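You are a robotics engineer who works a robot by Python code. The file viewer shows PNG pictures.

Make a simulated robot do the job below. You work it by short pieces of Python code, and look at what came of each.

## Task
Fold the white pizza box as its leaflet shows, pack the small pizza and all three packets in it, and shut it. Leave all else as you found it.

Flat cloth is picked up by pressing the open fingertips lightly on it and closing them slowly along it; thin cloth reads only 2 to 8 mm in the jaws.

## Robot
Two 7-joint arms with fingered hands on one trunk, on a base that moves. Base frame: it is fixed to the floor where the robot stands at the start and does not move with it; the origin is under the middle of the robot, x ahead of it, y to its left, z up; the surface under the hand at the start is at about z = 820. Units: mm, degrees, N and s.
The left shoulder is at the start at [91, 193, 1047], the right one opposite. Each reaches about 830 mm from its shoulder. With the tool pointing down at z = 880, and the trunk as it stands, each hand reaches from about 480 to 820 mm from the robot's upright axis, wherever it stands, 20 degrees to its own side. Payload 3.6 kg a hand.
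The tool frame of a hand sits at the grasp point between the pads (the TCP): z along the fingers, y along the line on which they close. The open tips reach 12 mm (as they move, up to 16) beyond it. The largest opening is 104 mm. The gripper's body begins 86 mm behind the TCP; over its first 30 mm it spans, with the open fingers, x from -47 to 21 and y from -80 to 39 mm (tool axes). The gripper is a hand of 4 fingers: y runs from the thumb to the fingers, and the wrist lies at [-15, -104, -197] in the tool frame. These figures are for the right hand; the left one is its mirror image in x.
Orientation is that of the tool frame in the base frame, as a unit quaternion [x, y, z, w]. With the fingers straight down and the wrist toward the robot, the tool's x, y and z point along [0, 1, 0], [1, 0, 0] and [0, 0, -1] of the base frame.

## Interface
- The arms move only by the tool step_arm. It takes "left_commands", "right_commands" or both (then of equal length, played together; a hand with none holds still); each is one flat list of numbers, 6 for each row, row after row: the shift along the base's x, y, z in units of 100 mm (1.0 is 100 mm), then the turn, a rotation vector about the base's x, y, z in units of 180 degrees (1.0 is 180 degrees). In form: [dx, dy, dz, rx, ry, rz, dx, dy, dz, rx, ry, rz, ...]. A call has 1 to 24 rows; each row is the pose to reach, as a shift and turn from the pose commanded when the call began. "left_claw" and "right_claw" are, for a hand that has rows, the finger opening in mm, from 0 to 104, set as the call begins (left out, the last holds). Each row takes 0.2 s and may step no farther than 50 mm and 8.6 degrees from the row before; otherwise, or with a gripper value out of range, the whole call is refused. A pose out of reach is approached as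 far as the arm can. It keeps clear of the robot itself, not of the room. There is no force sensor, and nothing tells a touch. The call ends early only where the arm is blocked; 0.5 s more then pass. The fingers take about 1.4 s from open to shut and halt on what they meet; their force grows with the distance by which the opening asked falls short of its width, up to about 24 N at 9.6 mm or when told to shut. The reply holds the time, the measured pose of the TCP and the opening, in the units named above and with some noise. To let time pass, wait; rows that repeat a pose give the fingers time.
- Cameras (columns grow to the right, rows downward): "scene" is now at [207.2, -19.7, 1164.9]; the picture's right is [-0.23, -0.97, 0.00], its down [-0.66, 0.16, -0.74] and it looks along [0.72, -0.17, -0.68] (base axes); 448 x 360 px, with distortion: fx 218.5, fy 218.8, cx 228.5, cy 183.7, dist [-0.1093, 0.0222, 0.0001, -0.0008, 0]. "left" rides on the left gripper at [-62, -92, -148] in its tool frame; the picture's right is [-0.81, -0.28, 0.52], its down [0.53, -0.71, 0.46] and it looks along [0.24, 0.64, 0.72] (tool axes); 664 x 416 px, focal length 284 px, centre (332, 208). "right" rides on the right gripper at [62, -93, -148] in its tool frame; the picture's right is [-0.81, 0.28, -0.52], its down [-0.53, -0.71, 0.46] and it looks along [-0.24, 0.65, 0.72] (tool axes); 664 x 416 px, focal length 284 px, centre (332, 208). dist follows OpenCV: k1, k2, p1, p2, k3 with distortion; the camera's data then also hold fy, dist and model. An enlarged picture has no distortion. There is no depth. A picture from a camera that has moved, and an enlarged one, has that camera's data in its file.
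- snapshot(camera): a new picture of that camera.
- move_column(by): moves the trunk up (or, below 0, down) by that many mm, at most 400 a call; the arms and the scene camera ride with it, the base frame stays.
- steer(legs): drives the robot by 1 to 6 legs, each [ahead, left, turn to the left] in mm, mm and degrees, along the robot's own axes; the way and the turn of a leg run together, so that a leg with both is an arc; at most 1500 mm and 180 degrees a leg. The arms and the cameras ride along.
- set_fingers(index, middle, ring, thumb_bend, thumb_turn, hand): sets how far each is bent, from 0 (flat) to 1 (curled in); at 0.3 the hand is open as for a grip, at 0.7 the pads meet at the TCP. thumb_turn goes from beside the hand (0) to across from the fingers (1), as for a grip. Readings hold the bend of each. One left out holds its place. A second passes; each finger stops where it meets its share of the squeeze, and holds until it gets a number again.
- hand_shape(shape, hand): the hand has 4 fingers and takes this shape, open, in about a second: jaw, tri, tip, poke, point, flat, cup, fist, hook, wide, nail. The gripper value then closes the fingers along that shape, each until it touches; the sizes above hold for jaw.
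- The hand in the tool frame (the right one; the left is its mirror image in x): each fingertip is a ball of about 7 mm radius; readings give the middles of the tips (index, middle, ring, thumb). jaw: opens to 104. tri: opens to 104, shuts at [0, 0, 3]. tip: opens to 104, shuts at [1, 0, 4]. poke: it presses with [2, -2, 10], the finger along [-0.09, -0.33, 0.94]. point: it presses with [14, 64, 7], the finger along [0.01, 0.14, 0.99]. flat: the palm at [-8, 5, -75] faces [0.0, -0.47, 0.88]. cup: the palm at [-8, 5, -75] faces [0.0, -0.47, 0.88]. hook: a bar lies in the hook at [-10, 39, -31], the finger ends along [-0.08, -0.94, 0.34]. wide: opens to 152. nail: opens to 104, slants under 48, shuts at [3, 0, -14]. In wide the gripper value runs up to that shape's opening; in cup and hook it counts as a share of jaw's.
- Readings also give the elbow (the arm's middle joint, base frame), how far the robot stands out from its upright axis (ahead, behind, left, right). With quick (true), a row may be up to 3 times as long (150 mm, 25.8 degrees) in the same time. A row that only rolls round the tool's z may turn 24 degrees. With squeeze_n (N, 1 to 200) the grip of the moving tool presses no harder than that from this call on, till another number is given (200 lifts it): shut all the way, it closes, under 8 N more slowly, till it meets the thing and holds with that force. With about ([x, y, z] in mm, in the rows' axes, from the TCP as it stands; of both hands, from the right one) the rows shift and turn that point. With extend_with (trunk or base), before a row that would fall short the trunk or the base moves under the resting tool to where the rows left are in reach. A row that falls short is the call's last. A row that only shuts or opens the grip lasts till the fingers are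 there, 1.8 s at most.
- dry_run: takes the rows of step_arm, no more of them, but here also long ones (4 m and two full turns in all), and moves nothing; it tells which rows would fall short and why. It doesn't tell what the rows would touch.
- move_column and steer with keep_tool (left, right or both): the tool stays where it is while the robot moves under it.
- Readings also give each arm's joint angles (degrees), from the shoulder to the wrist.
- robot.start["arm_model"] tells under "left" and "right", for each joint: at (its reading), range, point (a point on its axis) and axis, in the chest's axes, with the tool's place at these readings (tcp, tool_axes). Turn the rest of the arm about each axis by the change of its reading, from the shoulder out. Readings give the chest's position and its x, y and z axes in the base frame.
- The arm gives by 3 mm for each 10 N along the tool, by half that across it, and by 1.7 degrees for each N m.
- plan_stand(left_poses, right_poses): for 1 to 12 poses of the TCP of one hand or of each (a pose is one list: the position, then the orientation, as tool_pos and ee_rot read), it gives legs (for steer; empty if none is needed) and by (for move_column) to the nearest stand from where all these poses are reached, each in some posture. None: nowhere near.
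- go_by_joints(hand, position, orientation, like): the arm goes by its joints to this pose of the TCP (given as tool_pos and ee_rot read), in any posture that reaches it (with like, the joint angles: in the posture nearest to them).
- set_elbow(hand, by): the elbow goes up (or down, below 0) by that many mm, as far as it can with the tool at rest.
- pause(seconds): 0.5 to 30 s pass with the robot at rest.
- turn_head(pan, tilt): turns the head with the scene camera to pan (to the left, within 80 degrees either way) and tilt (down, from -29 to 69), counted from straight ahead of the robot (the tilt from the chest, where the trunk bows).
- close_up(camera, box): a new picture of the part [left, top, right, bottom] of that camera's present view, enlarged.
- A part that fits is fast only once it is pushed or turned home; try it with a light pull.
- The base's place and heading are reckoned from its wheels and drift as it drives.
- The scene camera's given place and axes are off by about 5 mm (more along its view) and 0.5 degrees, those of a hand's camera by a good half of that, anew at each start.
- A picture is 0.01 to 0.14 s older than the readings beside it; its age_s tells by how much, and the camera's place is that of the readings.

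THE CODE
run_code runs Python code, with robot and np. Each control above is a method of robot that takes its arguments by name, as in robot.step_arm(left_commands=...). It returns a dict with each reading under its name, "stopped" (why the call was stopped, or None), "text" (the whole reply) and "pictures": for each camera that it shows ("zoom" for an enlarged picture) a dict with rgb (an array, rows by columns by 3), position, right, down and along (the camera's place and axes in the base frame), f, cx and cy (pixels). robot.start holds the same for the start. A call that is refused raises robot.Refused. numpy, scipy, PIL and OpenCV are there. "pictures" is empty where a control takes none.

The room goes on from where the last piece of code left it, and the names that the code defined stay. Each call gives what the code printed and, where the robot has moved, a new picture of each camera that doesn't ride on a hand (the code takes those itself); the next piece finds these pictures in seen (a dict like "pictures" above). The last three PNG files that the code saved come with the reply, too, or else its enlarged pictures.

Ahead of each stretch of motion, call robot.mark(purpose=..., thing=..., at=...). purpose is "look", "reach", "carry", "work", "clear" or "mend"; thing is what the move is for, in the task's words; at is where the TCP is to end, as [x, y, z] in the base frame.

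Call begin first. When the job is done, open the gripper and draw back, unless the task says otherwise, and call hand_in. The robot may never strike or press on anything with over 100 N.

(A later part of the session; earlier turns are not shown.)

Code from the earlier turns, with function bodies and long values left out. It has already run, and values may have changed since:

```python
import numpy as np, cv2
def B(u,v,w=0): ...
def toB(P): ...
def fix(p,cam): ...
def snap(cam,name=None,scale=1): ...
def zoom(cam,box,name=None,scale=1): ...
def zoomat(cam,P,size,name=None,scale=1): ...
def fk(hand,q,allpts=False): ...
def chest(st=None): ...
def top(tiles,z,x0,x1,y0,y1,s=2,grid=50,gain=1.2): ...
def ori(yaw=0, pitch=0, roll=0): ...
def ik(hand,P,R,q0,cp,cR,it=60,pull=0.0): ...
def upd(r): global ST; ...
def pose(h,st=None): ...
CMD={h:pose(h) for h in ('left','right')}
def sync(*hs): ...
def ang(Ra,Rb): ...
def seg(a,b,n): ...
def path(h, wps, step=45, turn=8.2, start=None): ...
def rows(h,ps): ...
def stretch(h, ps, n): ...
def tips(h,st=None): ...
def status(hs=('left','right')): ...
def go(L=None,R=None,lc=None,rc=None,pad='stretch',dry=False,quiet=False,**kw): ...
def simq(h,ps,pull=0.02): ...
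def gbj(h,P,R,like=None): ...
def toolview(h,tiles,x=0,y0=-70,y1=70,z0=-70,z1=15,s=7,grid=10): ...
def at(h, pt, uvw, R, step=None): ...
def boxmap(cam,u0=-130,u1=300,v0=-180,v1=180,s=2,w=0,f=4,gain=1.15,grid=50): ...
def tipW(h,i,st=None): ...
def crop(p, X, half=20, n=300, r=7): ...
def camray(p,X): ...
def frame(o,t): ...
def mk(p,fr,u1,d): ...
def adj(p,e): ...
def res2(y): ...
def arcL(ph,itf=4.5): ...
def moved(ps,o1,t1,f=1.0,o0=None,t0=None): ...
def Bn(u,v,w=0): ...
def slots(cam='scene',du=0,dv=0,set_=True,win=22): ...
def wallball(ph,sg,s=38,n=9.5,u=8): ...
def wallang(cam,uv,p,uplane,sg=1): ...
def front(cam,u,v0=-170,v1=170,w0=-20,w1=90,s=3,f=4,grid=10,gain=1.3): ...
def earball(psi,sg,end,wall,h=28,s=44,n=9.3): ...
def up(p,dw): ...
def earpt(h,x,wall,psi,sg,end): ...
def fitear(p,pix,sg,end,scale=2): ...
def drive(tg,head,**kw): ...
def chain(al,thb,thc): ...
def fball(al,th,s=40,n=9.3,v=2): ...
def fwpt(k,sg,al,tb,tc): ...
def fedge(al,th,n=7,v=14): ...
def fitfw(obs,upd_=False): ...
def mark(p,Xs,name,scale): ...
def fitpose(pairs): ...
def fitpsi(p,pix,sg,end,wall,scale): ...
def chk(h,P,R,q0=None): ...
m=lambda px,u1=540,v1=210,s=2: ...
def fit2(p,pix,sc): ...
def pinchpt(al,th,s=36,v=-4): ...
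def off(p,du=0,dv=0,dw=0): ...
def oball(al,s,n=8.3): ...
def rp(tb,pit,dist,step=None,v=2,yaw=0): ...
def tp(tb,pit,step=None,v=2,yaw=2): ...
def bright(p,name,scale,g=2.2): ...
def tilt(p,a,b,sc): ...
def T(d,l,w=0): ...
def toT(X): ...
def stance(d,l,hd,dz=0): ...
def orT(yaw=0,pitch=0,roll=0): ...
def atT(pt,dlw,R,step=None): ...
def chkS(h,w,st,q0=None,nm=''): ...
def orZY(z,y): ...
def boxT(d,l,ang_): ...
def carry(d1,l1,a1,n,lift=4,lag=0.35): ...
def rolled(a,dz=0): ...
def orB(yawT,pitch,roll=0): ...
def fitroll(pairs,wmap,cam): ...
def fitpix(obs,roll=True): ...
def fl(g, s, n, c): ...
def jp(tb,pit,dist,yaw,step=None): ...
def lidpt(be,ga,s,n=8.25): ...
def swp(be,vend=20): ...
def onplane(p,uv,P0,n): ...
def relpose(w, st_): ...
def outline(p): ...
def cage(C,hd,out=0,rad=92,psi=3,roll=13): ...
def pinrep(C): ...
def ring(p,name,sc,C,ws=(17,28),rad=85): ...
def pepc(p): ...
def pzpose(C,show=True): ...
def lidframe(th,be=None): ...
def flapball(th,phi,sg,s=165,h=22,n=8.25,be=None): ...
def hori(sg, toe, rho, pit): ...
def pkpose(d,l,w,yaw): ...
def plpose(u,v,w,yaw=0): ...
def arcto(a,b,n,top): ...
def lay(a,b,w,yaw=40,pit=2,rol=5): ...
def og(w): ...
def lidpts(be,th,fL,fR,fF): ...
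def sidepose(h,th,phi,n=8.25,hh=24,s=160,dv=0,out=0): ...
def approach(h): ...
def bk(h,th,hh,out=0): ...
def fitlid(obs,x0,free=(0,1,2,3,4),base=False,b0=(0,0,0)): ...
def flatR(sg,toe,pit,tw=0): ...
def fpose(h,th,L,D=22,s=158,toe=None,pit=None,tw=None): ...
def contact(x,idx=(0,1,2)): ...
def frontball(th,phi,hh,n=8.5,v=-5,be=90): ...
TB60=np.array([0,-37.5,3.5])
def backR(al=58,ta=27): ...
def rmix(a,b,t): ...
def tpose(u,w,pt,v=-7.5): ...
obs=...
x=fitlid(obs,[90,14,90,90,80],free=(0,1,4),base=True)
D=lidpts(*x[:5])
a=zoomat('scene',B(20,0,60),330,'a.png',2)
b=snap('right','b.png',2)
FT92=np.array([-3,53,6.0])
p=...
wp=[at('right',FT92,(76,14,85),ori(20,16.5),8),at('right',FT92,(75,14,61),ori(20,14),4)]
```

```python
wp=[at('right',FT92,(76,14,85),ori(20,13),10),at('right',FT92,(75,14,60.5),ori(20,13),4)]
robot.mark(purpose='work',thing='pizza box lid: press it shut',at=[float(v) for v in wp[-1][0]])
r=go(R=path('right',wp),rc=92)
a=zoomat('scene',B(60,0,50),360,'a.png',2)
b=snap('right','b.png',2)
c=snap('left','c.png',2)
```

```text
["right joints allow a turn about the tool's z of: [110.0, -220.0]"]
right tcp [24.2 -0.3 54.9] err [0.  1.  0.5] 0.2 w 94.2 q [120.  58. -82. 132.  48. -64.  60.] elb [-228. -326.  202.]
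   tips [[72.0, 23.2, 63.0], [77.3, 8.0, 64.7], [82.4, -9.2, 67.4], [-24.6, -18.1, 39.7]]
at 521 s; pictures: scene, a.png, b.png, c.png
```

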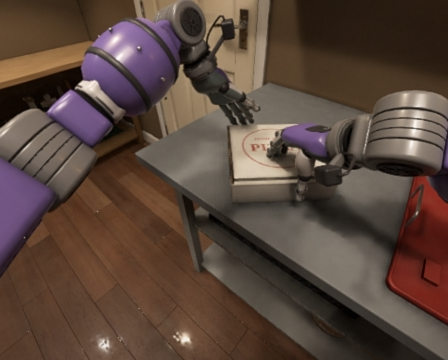

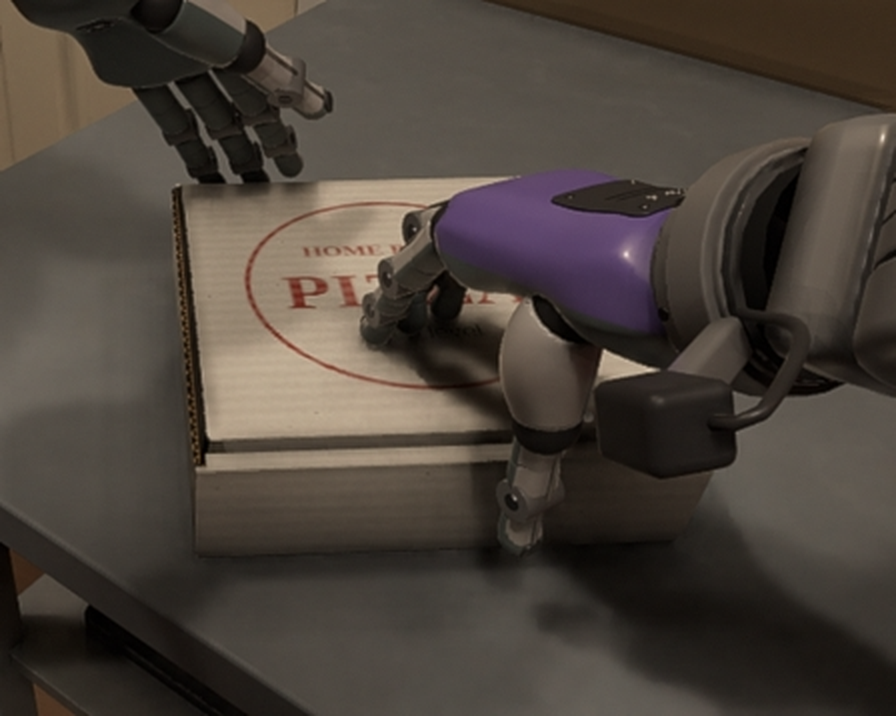

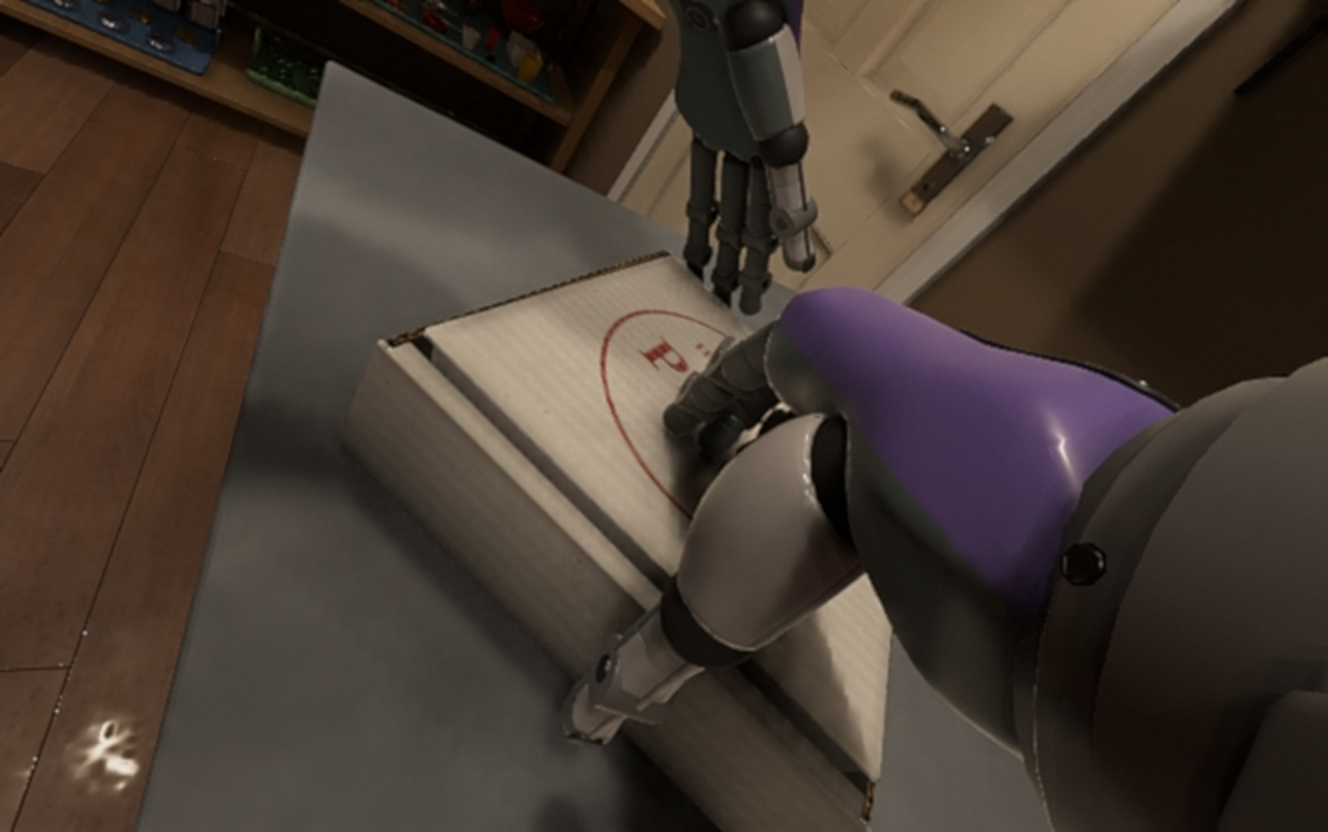

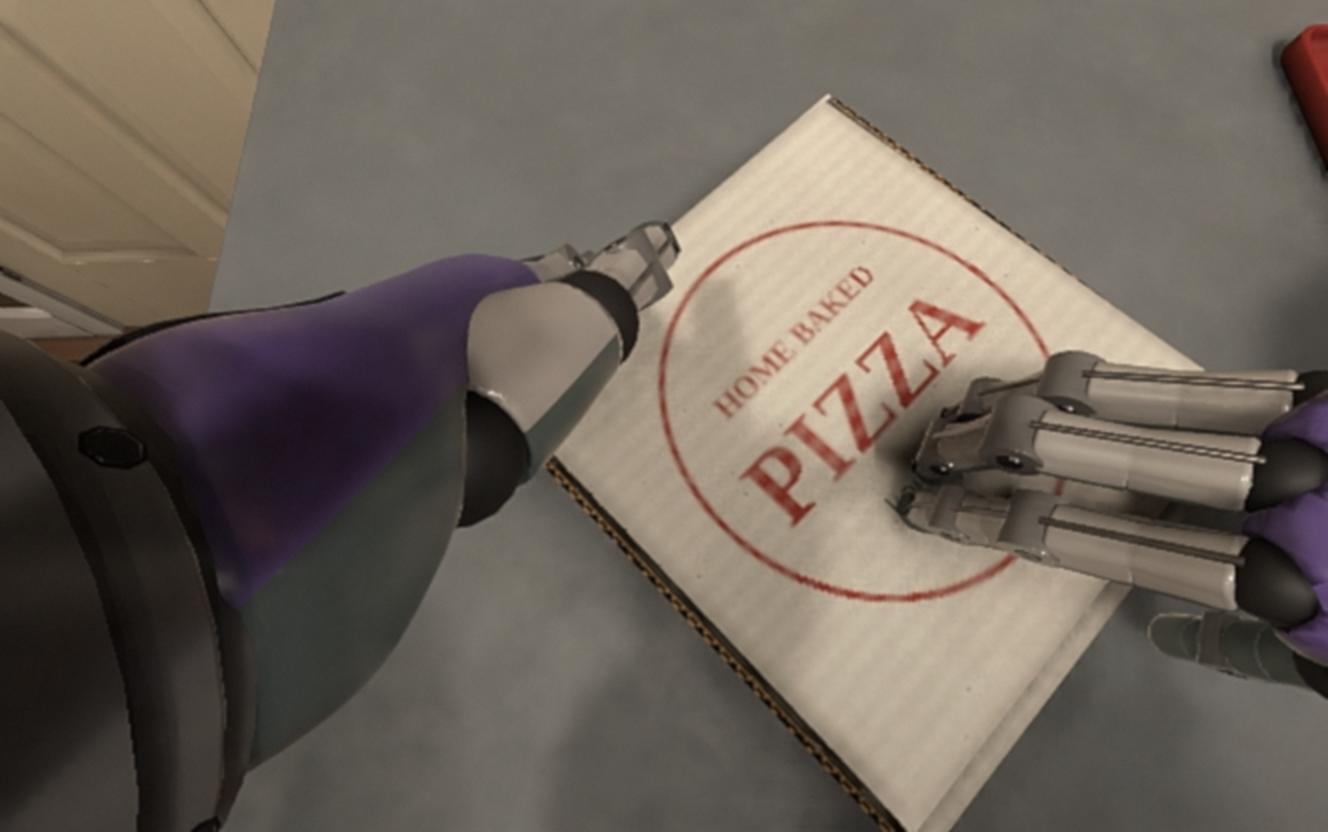

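```python
z1=zoomat('right',B(12,90,52),100,'a.png',2)
z2=zoomat('right',B(12,-90,52),100,'b.png',2)
z3=zoomat('scene',B(12,80,52),120,'c.png',2)
```

```text
at 521 s; pictures: a.png, b.png, c.png
```

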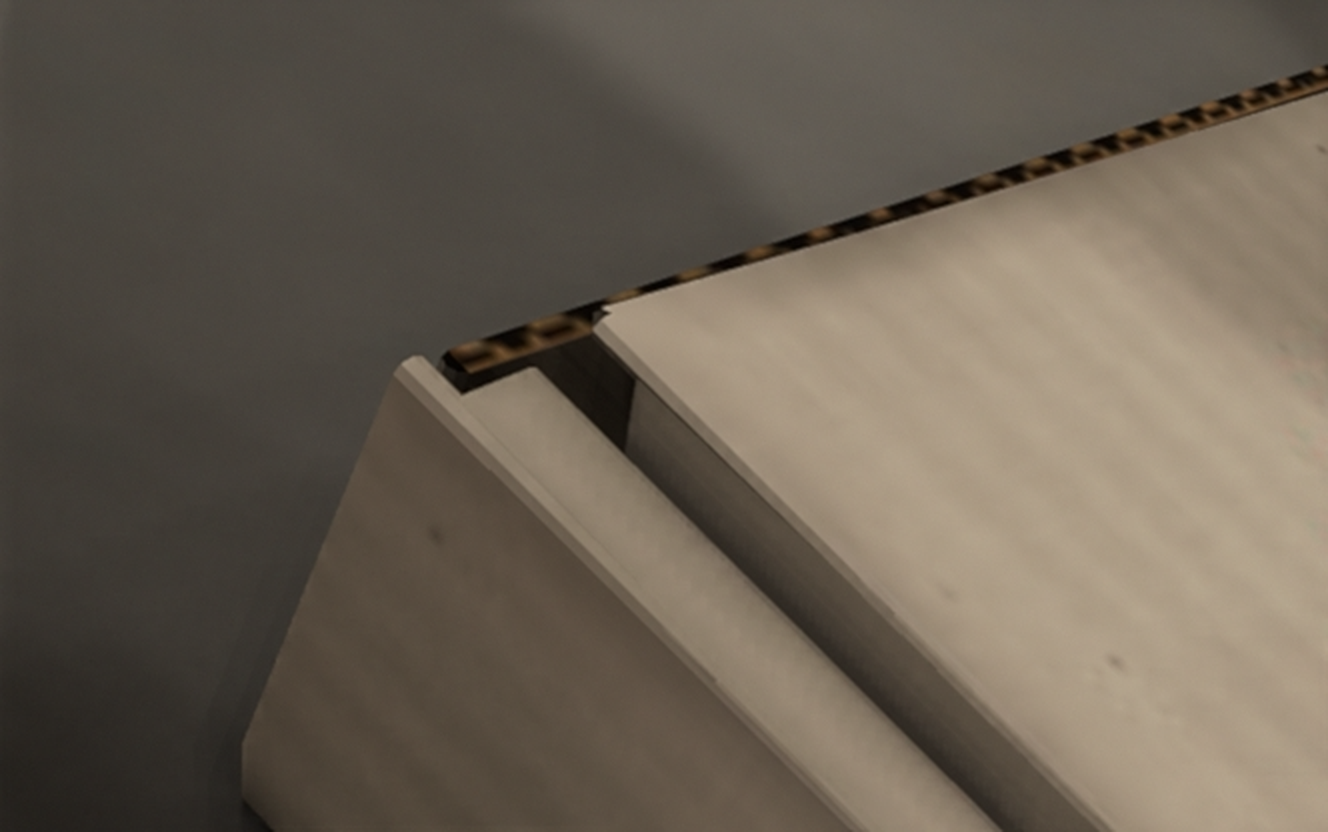

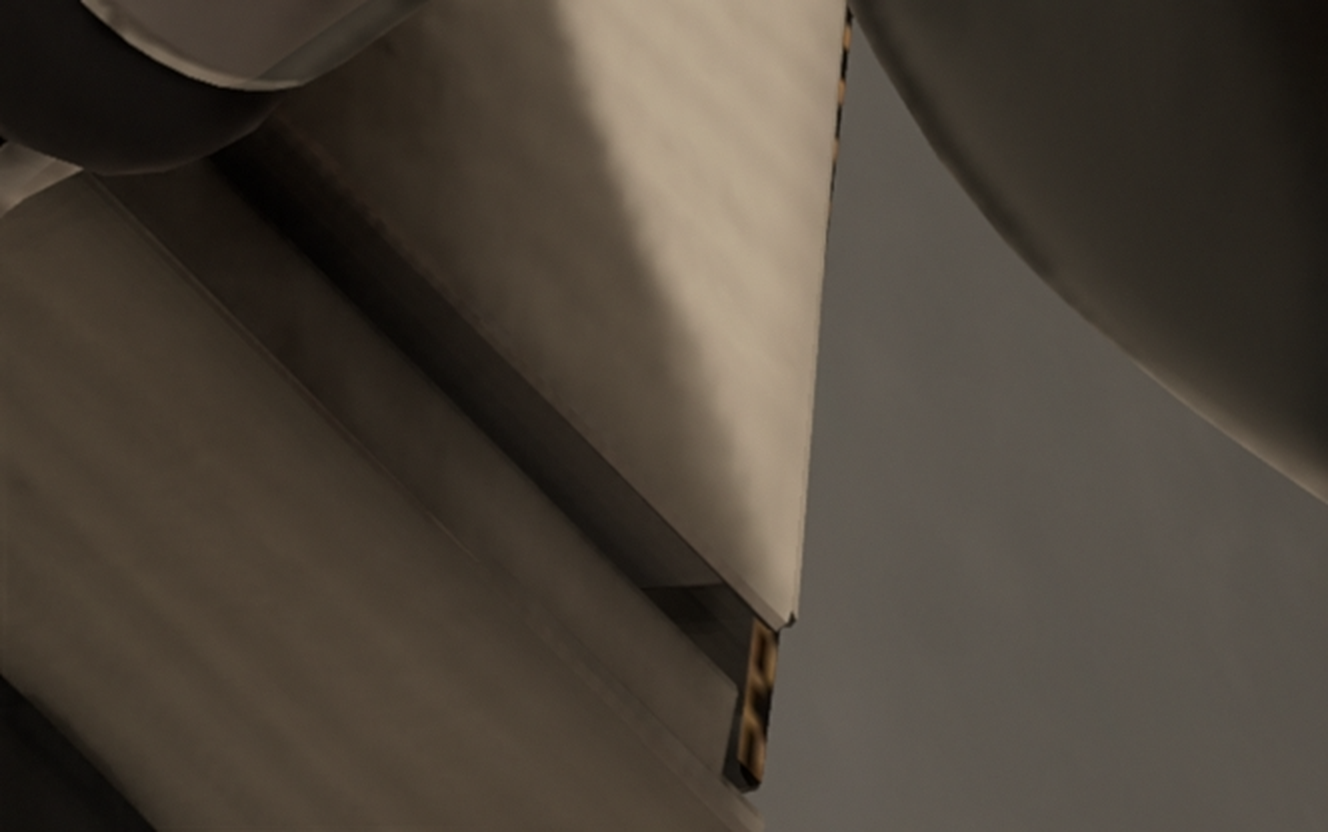

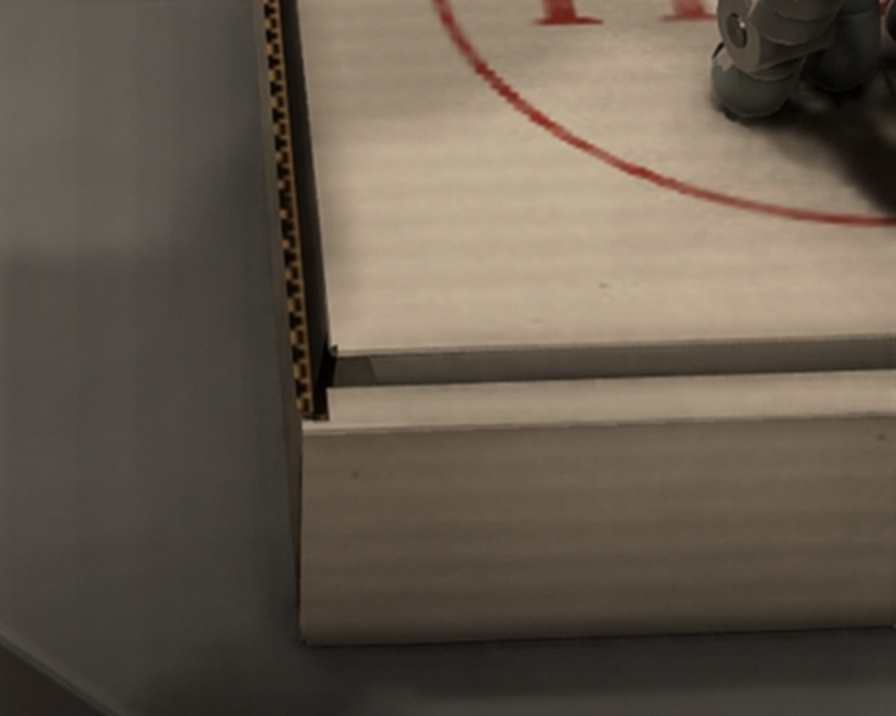

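```python
def tr(o):
    A=np.zeros((3,3));bb=np.zeros(3)
    for p,uv in o:
        d=p['along']+p['right']*(uv[0]/2-p['cx'])/p['f']+p['down']*(uv[1]/2-p['cy'])/p['f']; d=d/np.linalg.norm(d)
        M=np.eye(3)-np.outer(d,d); A+=M; bb+=M@p['position']
    return toB(np.linalg.solve(A,bb))
print('lid corner',tr([(z1,(603,313)),(z3,(335,348))]))
print('wall inner top corner',tr([(z1,(535,367)),(z3,(327,388))]))
print('wall outer top corner',tr([(z1,(412,356)),(z3,(303,422))]))
```

```text
lid corner [12.44 98.59 55.65]
wall inner top corner [ 9.55 99.86 49.65]
wall outer top corner [  1.86 104.    49.76]
at 521 s; pictures: none, as the robot has not moved
```

```python
p=at('right',FT92,(75,14,56.0),ori(20,13),2.3)
robot.mark(purpose='work',thing='pizza box lid: press it flush',at=[float(v) for v in p[0]])
r=go(R=path('right',[p]))
z1=zoomat('right',B(12,90,52),100,'a.png',2)
z2=zoomat('right',B(12,-90,52),100,'b.png',2)
z3=zoomat('scene',B(12,80,52),120,'c.png',2)
```

```text
["right joints allow a turn about the tool's z of: [110.0, -220.0]"]
right tcp [23.5 -0.1 50.7] err [-0.7  1.2  0.8] 0.4 w 95.9 q [119.  58. -82. 132.  47. -64.  60.] elb [-229. -330.  201.]
   tips [[71.1, 23.5, 58.8], [77.7, 7.7, 59.1], [81.6, -9.1, 63.4], [-25.2, -17.8, 35.4]]
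at 522 s; pictures: scene, a.png, b.png, c.png
```

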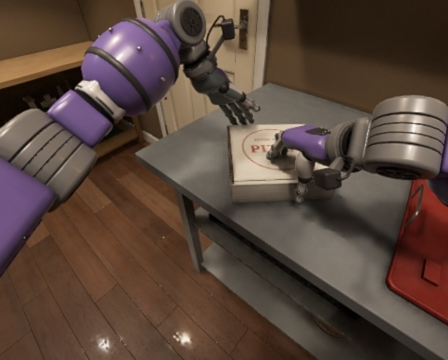

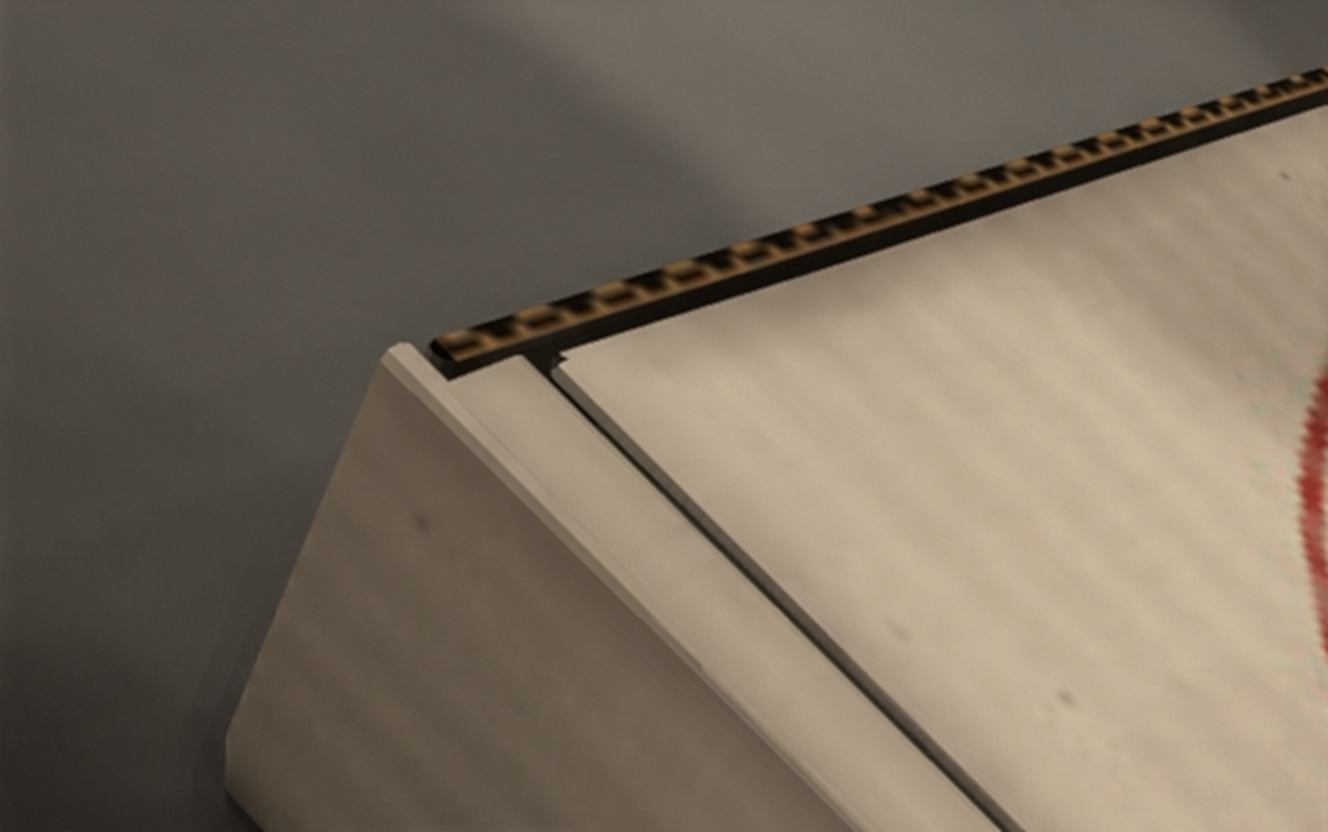

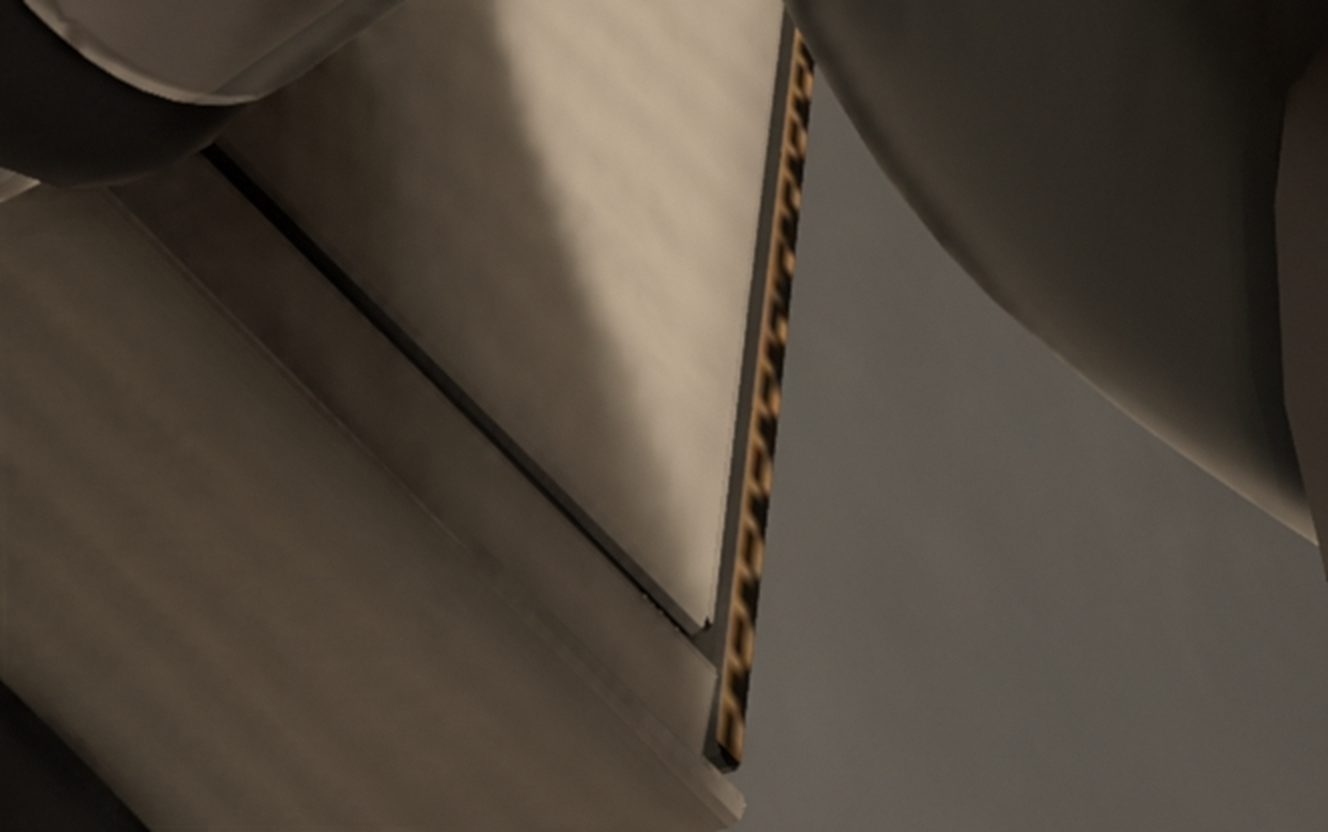

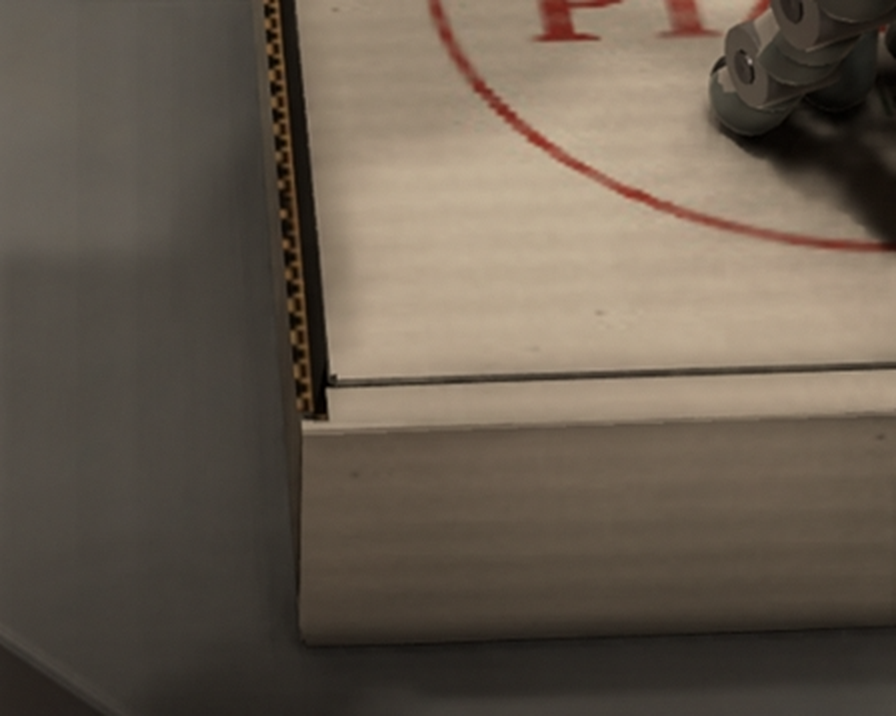

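```python
PL,RL=CMD['left'][:2]; PR,RR=CMD['right'][:2]
l0=toB(PL); r0=toB(PR); print(l0,r0)
wl=[(B(*(l0+[7,2,14])),RL,8),(B(*(l0+[8,15,60])),RL,25),(B(*(l0+[-30,110,130])),RL,35)]
wr=[(B(*(r0+[-2,0,14])),RR,8),(B(*(r0+[-6,-10,60])),RR,25),(B(*(r0+[-25,-100,140])),RR,35)]
Lp=path('left',wl); Rp=path('right',wr)
r=go(L=Lp,R=Rp,dry=True)
```

```text
[124.9   88.63  77.96] [24.18 -1.31 49.92]
8 rows; every row is in reach
left fingertips at the last pose, as now bent (base frame): [[663.0, 228.0, 1015.0], [667.0, 247.0, 999.0], [658.0, 268.0, 997.0], [640.0, 213.0, 1061.0]]
right fingertips at the last pose, as now bent (base frame): [[636.0, -39.0, 1020.0], [649.0, -50.0, 1020.0], [660.0, -64.0, 1024.0], [567.0, -117.0, 997.0]]
at 522 s; pictures: scene
```

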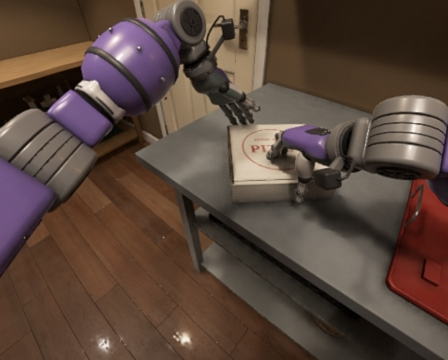

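```python
robot.mark(purpose='clear',thing='shut pizza box',at=[float(v) for v in wr[-1][0]])
r=go(L=Lp,R=Rp,rc=104)
a=zoomat('scene',B(90,0,40),420,'a.png',2)
b=snap('right','b.png',2)
c=snap('left','c.png',2)
```

```text
["left joints allow a turn about the tool's z of: [60.0, -70.0]", "right joints allow a turn about the tool's z of: [140.0, -190.0]"]
left tcp [ 97.  199.3 207. ] err [ 2.1  0.7 -0.9] 0.4 w 0.0 q [ 129.   24.  -53.   61.   90. -106.   29.] elb [-96. 412. 252.]
   tips [[185.4, 154.3, 192.4], [196.7, 170.5, 175.7], [197.4, 193.3, 174.5], [158.1, 151.4, 239.1]]
right tcp [  -1.1 -101.   190.9] err [-0.2  0.3  1. ] 0.2 w 97.3 q [135.  74. -70. 127.  82. -70.  35.] elb [-308. -368.  248.]
   tips [[47.2, -78.1, 198.8], [58.0, -91.4, 200.6], [62.6, -107.9, 203.3], [-55.2, -120.5, 176.8]]
at 525 s; pictures: scene, a.png, b.png, c.png
```

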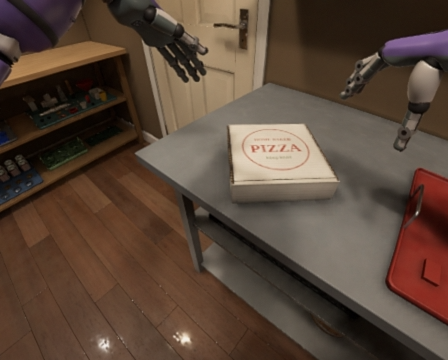

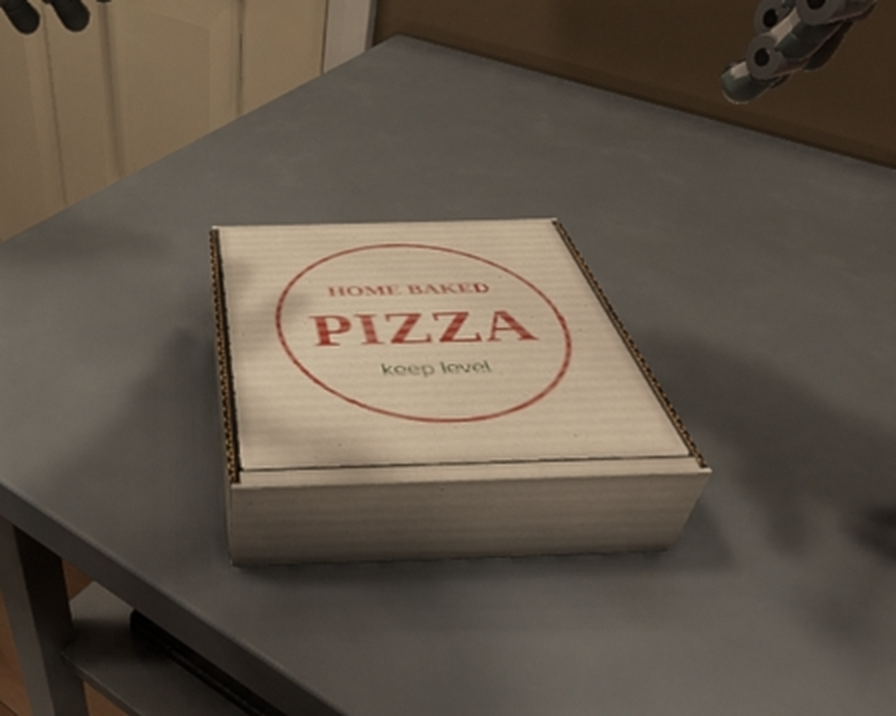

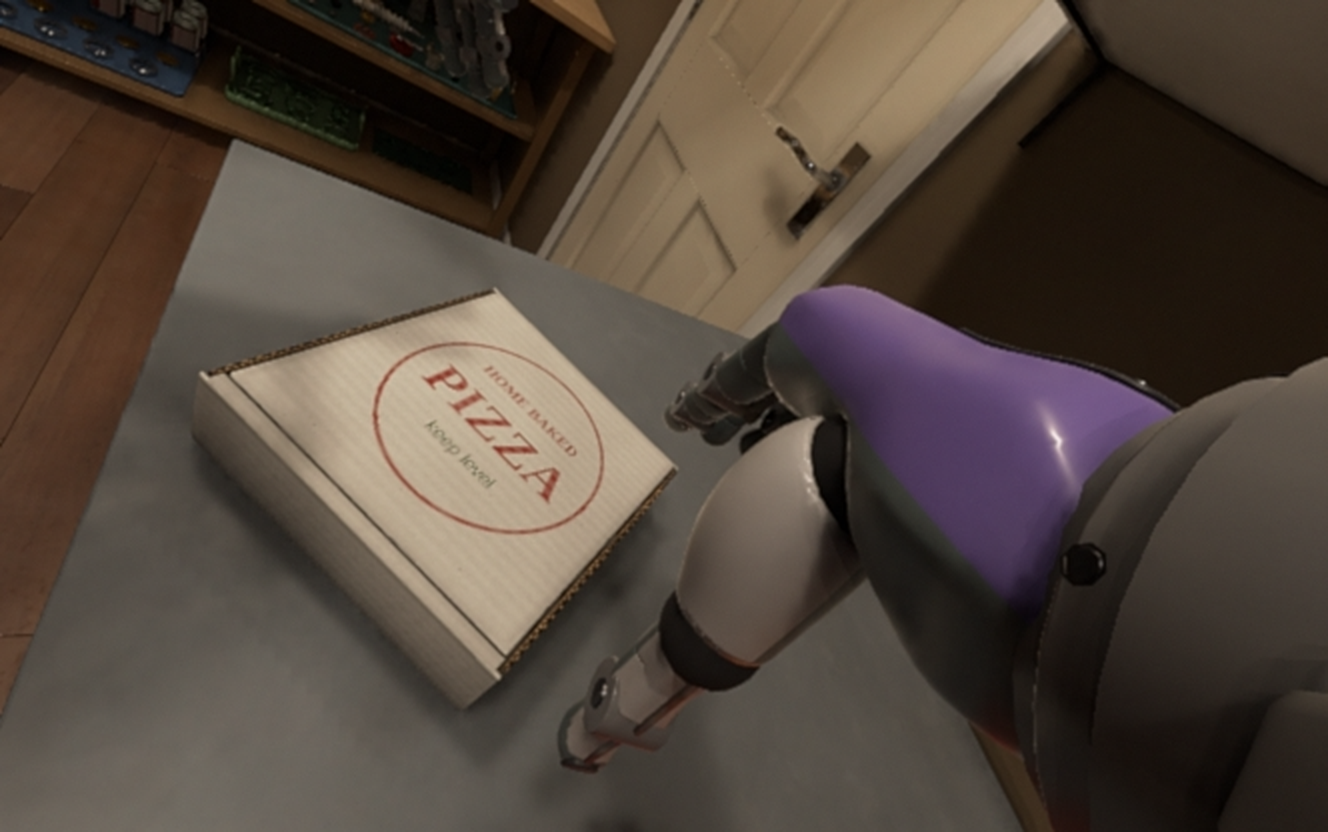

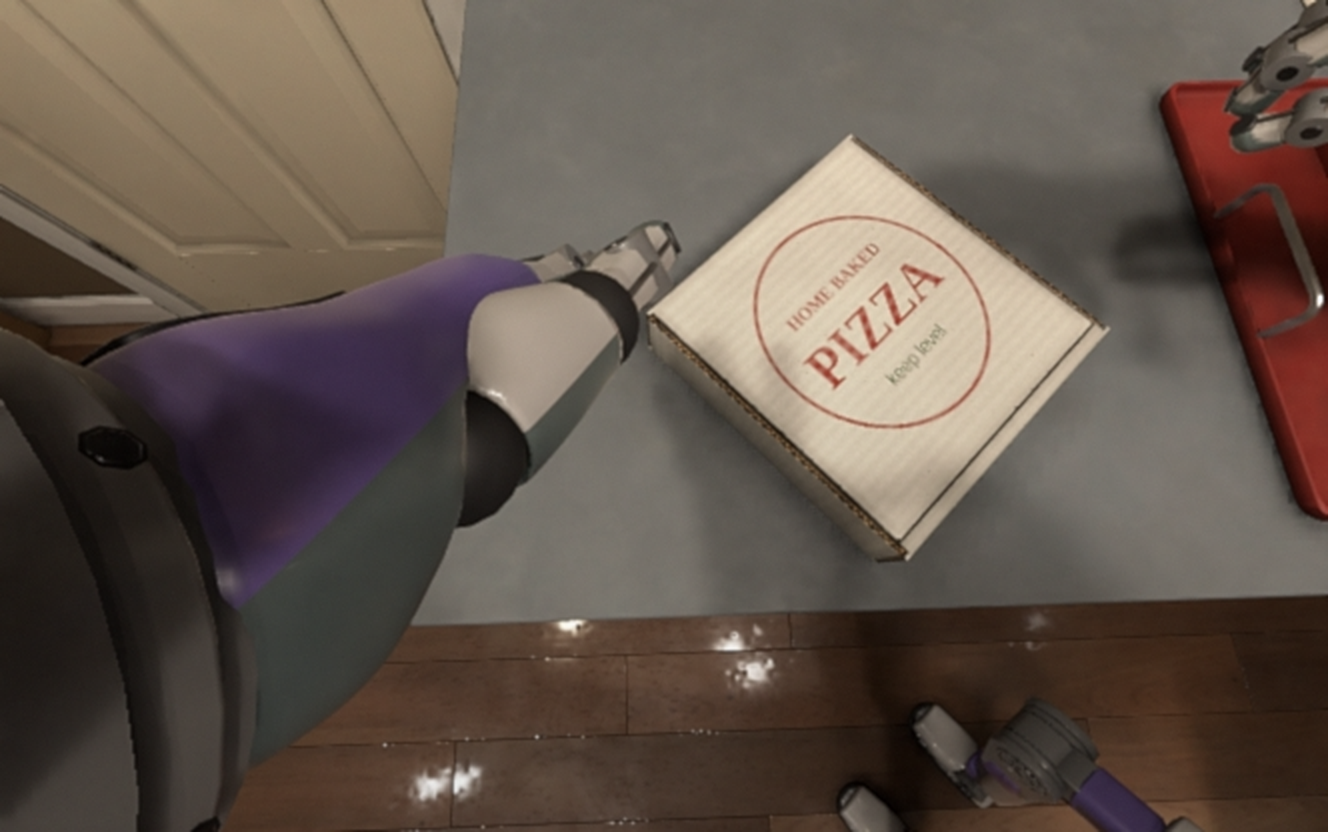

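```python
z0=zoomat('scene',B(12,80,52),120,'a.png',2)
robot.mark(purpose='clear',thing='shut pizza box',at=[float(v) for v in CMD['left'][0]])
r=upd(robot.hand_shape(shape='jaw',hand='left'))
r=upd(robot.pause(seconds=5))
status()
z3=zoomat('scene',B(12,80,52),120,'b.png',2)
c=zoomat('left',B(105,0,50),420,'c.png',2)
```

```text
left tcp [ 96.6 198.9 206.6] err [ 1.7  0.3 -1.3] 0.2 w 104.2 q [ 129.   24.  -53.   61.   90. -106.   29.] elb [-96. 412. 252.]
   tips [[141.1, 168.5, 182.5], [146.2, 184.3, 173.8], [151.6, 200.4, 171.7], [46.8, 222.8, 229.7]]
right tcp [  -1.  -100.8  190.6] err [-0.2  0.5  0.7] 0.3 w 97.3 q [135.  74. -70. 127.  82. -70.  35.] elb [-308. -366.  246.]
   tips [[49.9, -76.1, 200.6], [58.2, -91.4, 200.3], [62.7, -107.9, 203.0], [-55.2, -120.2, 176.5]]
at 535 s; pictures: scene, a.png, b.png, c.png
```

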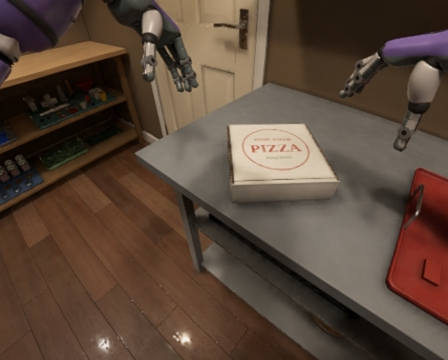

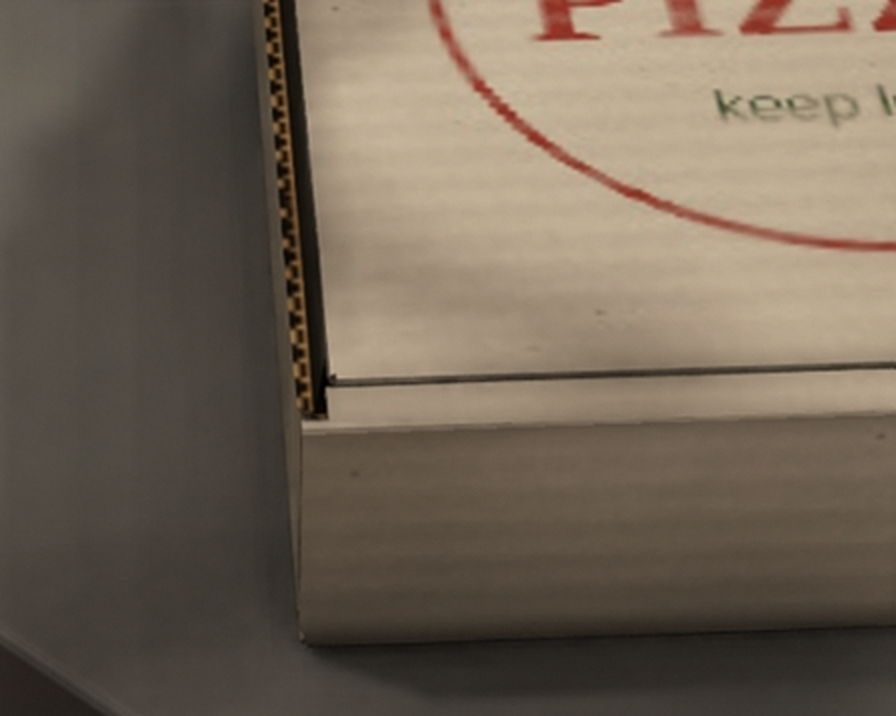

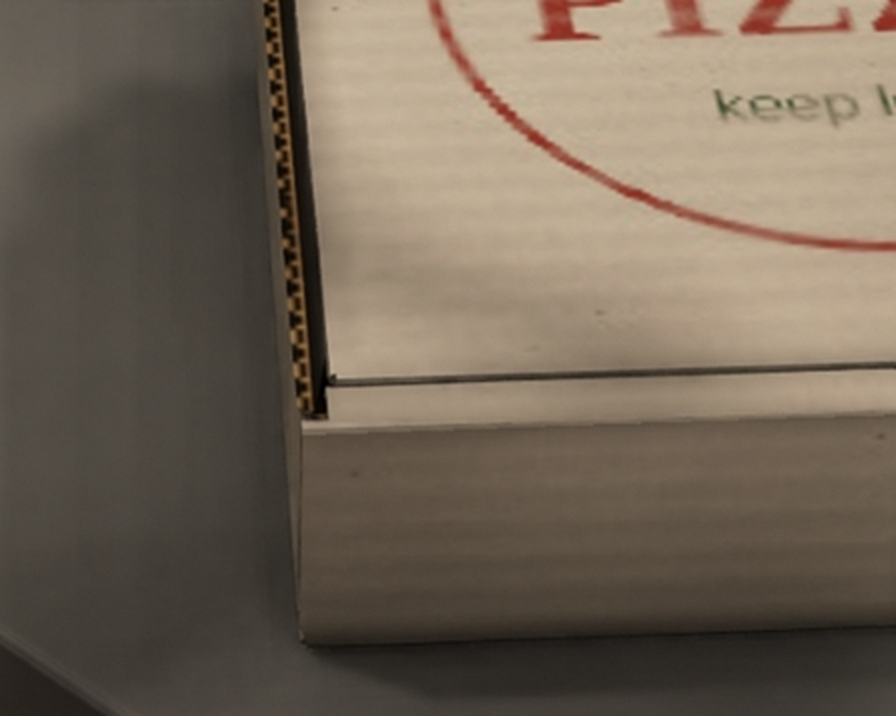

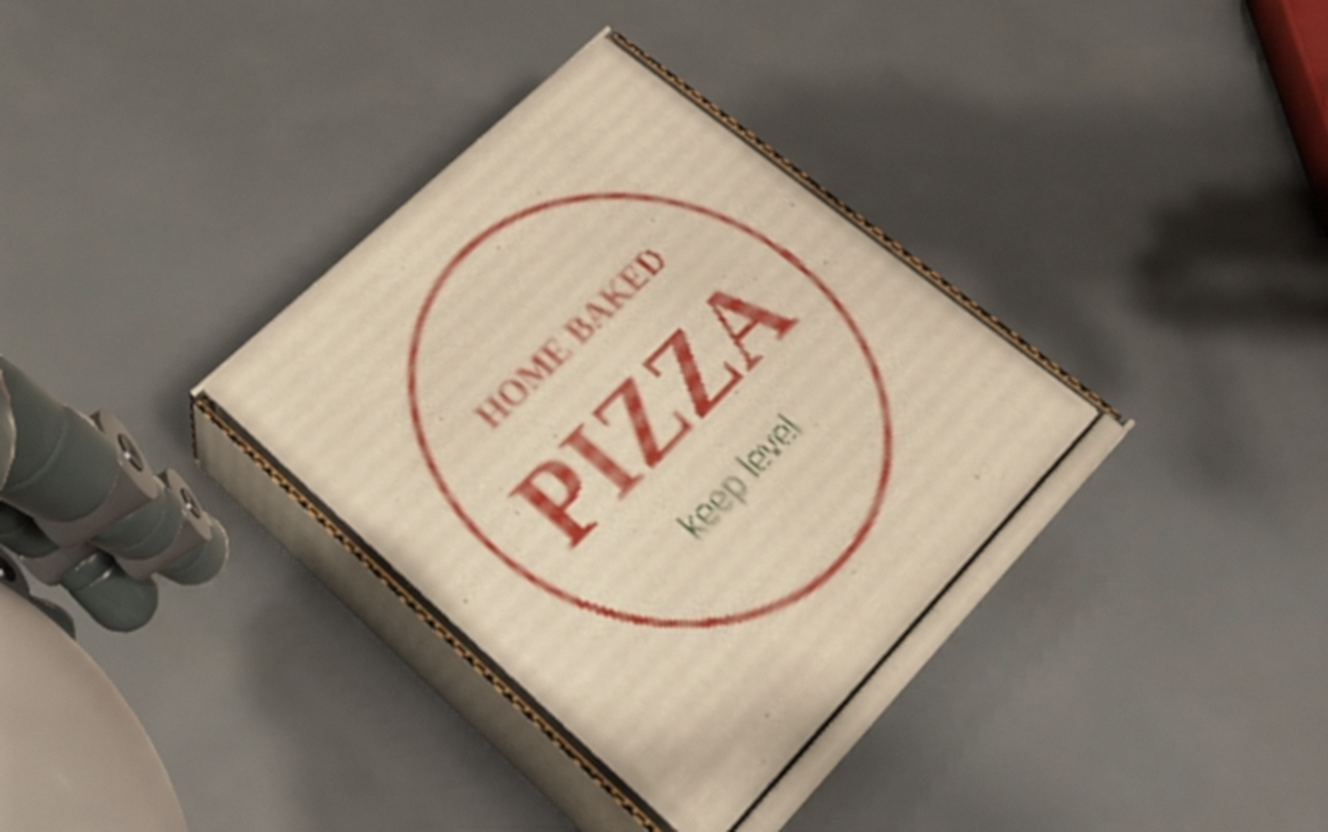

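Request:
hand_in()

```text
Handed in.
```

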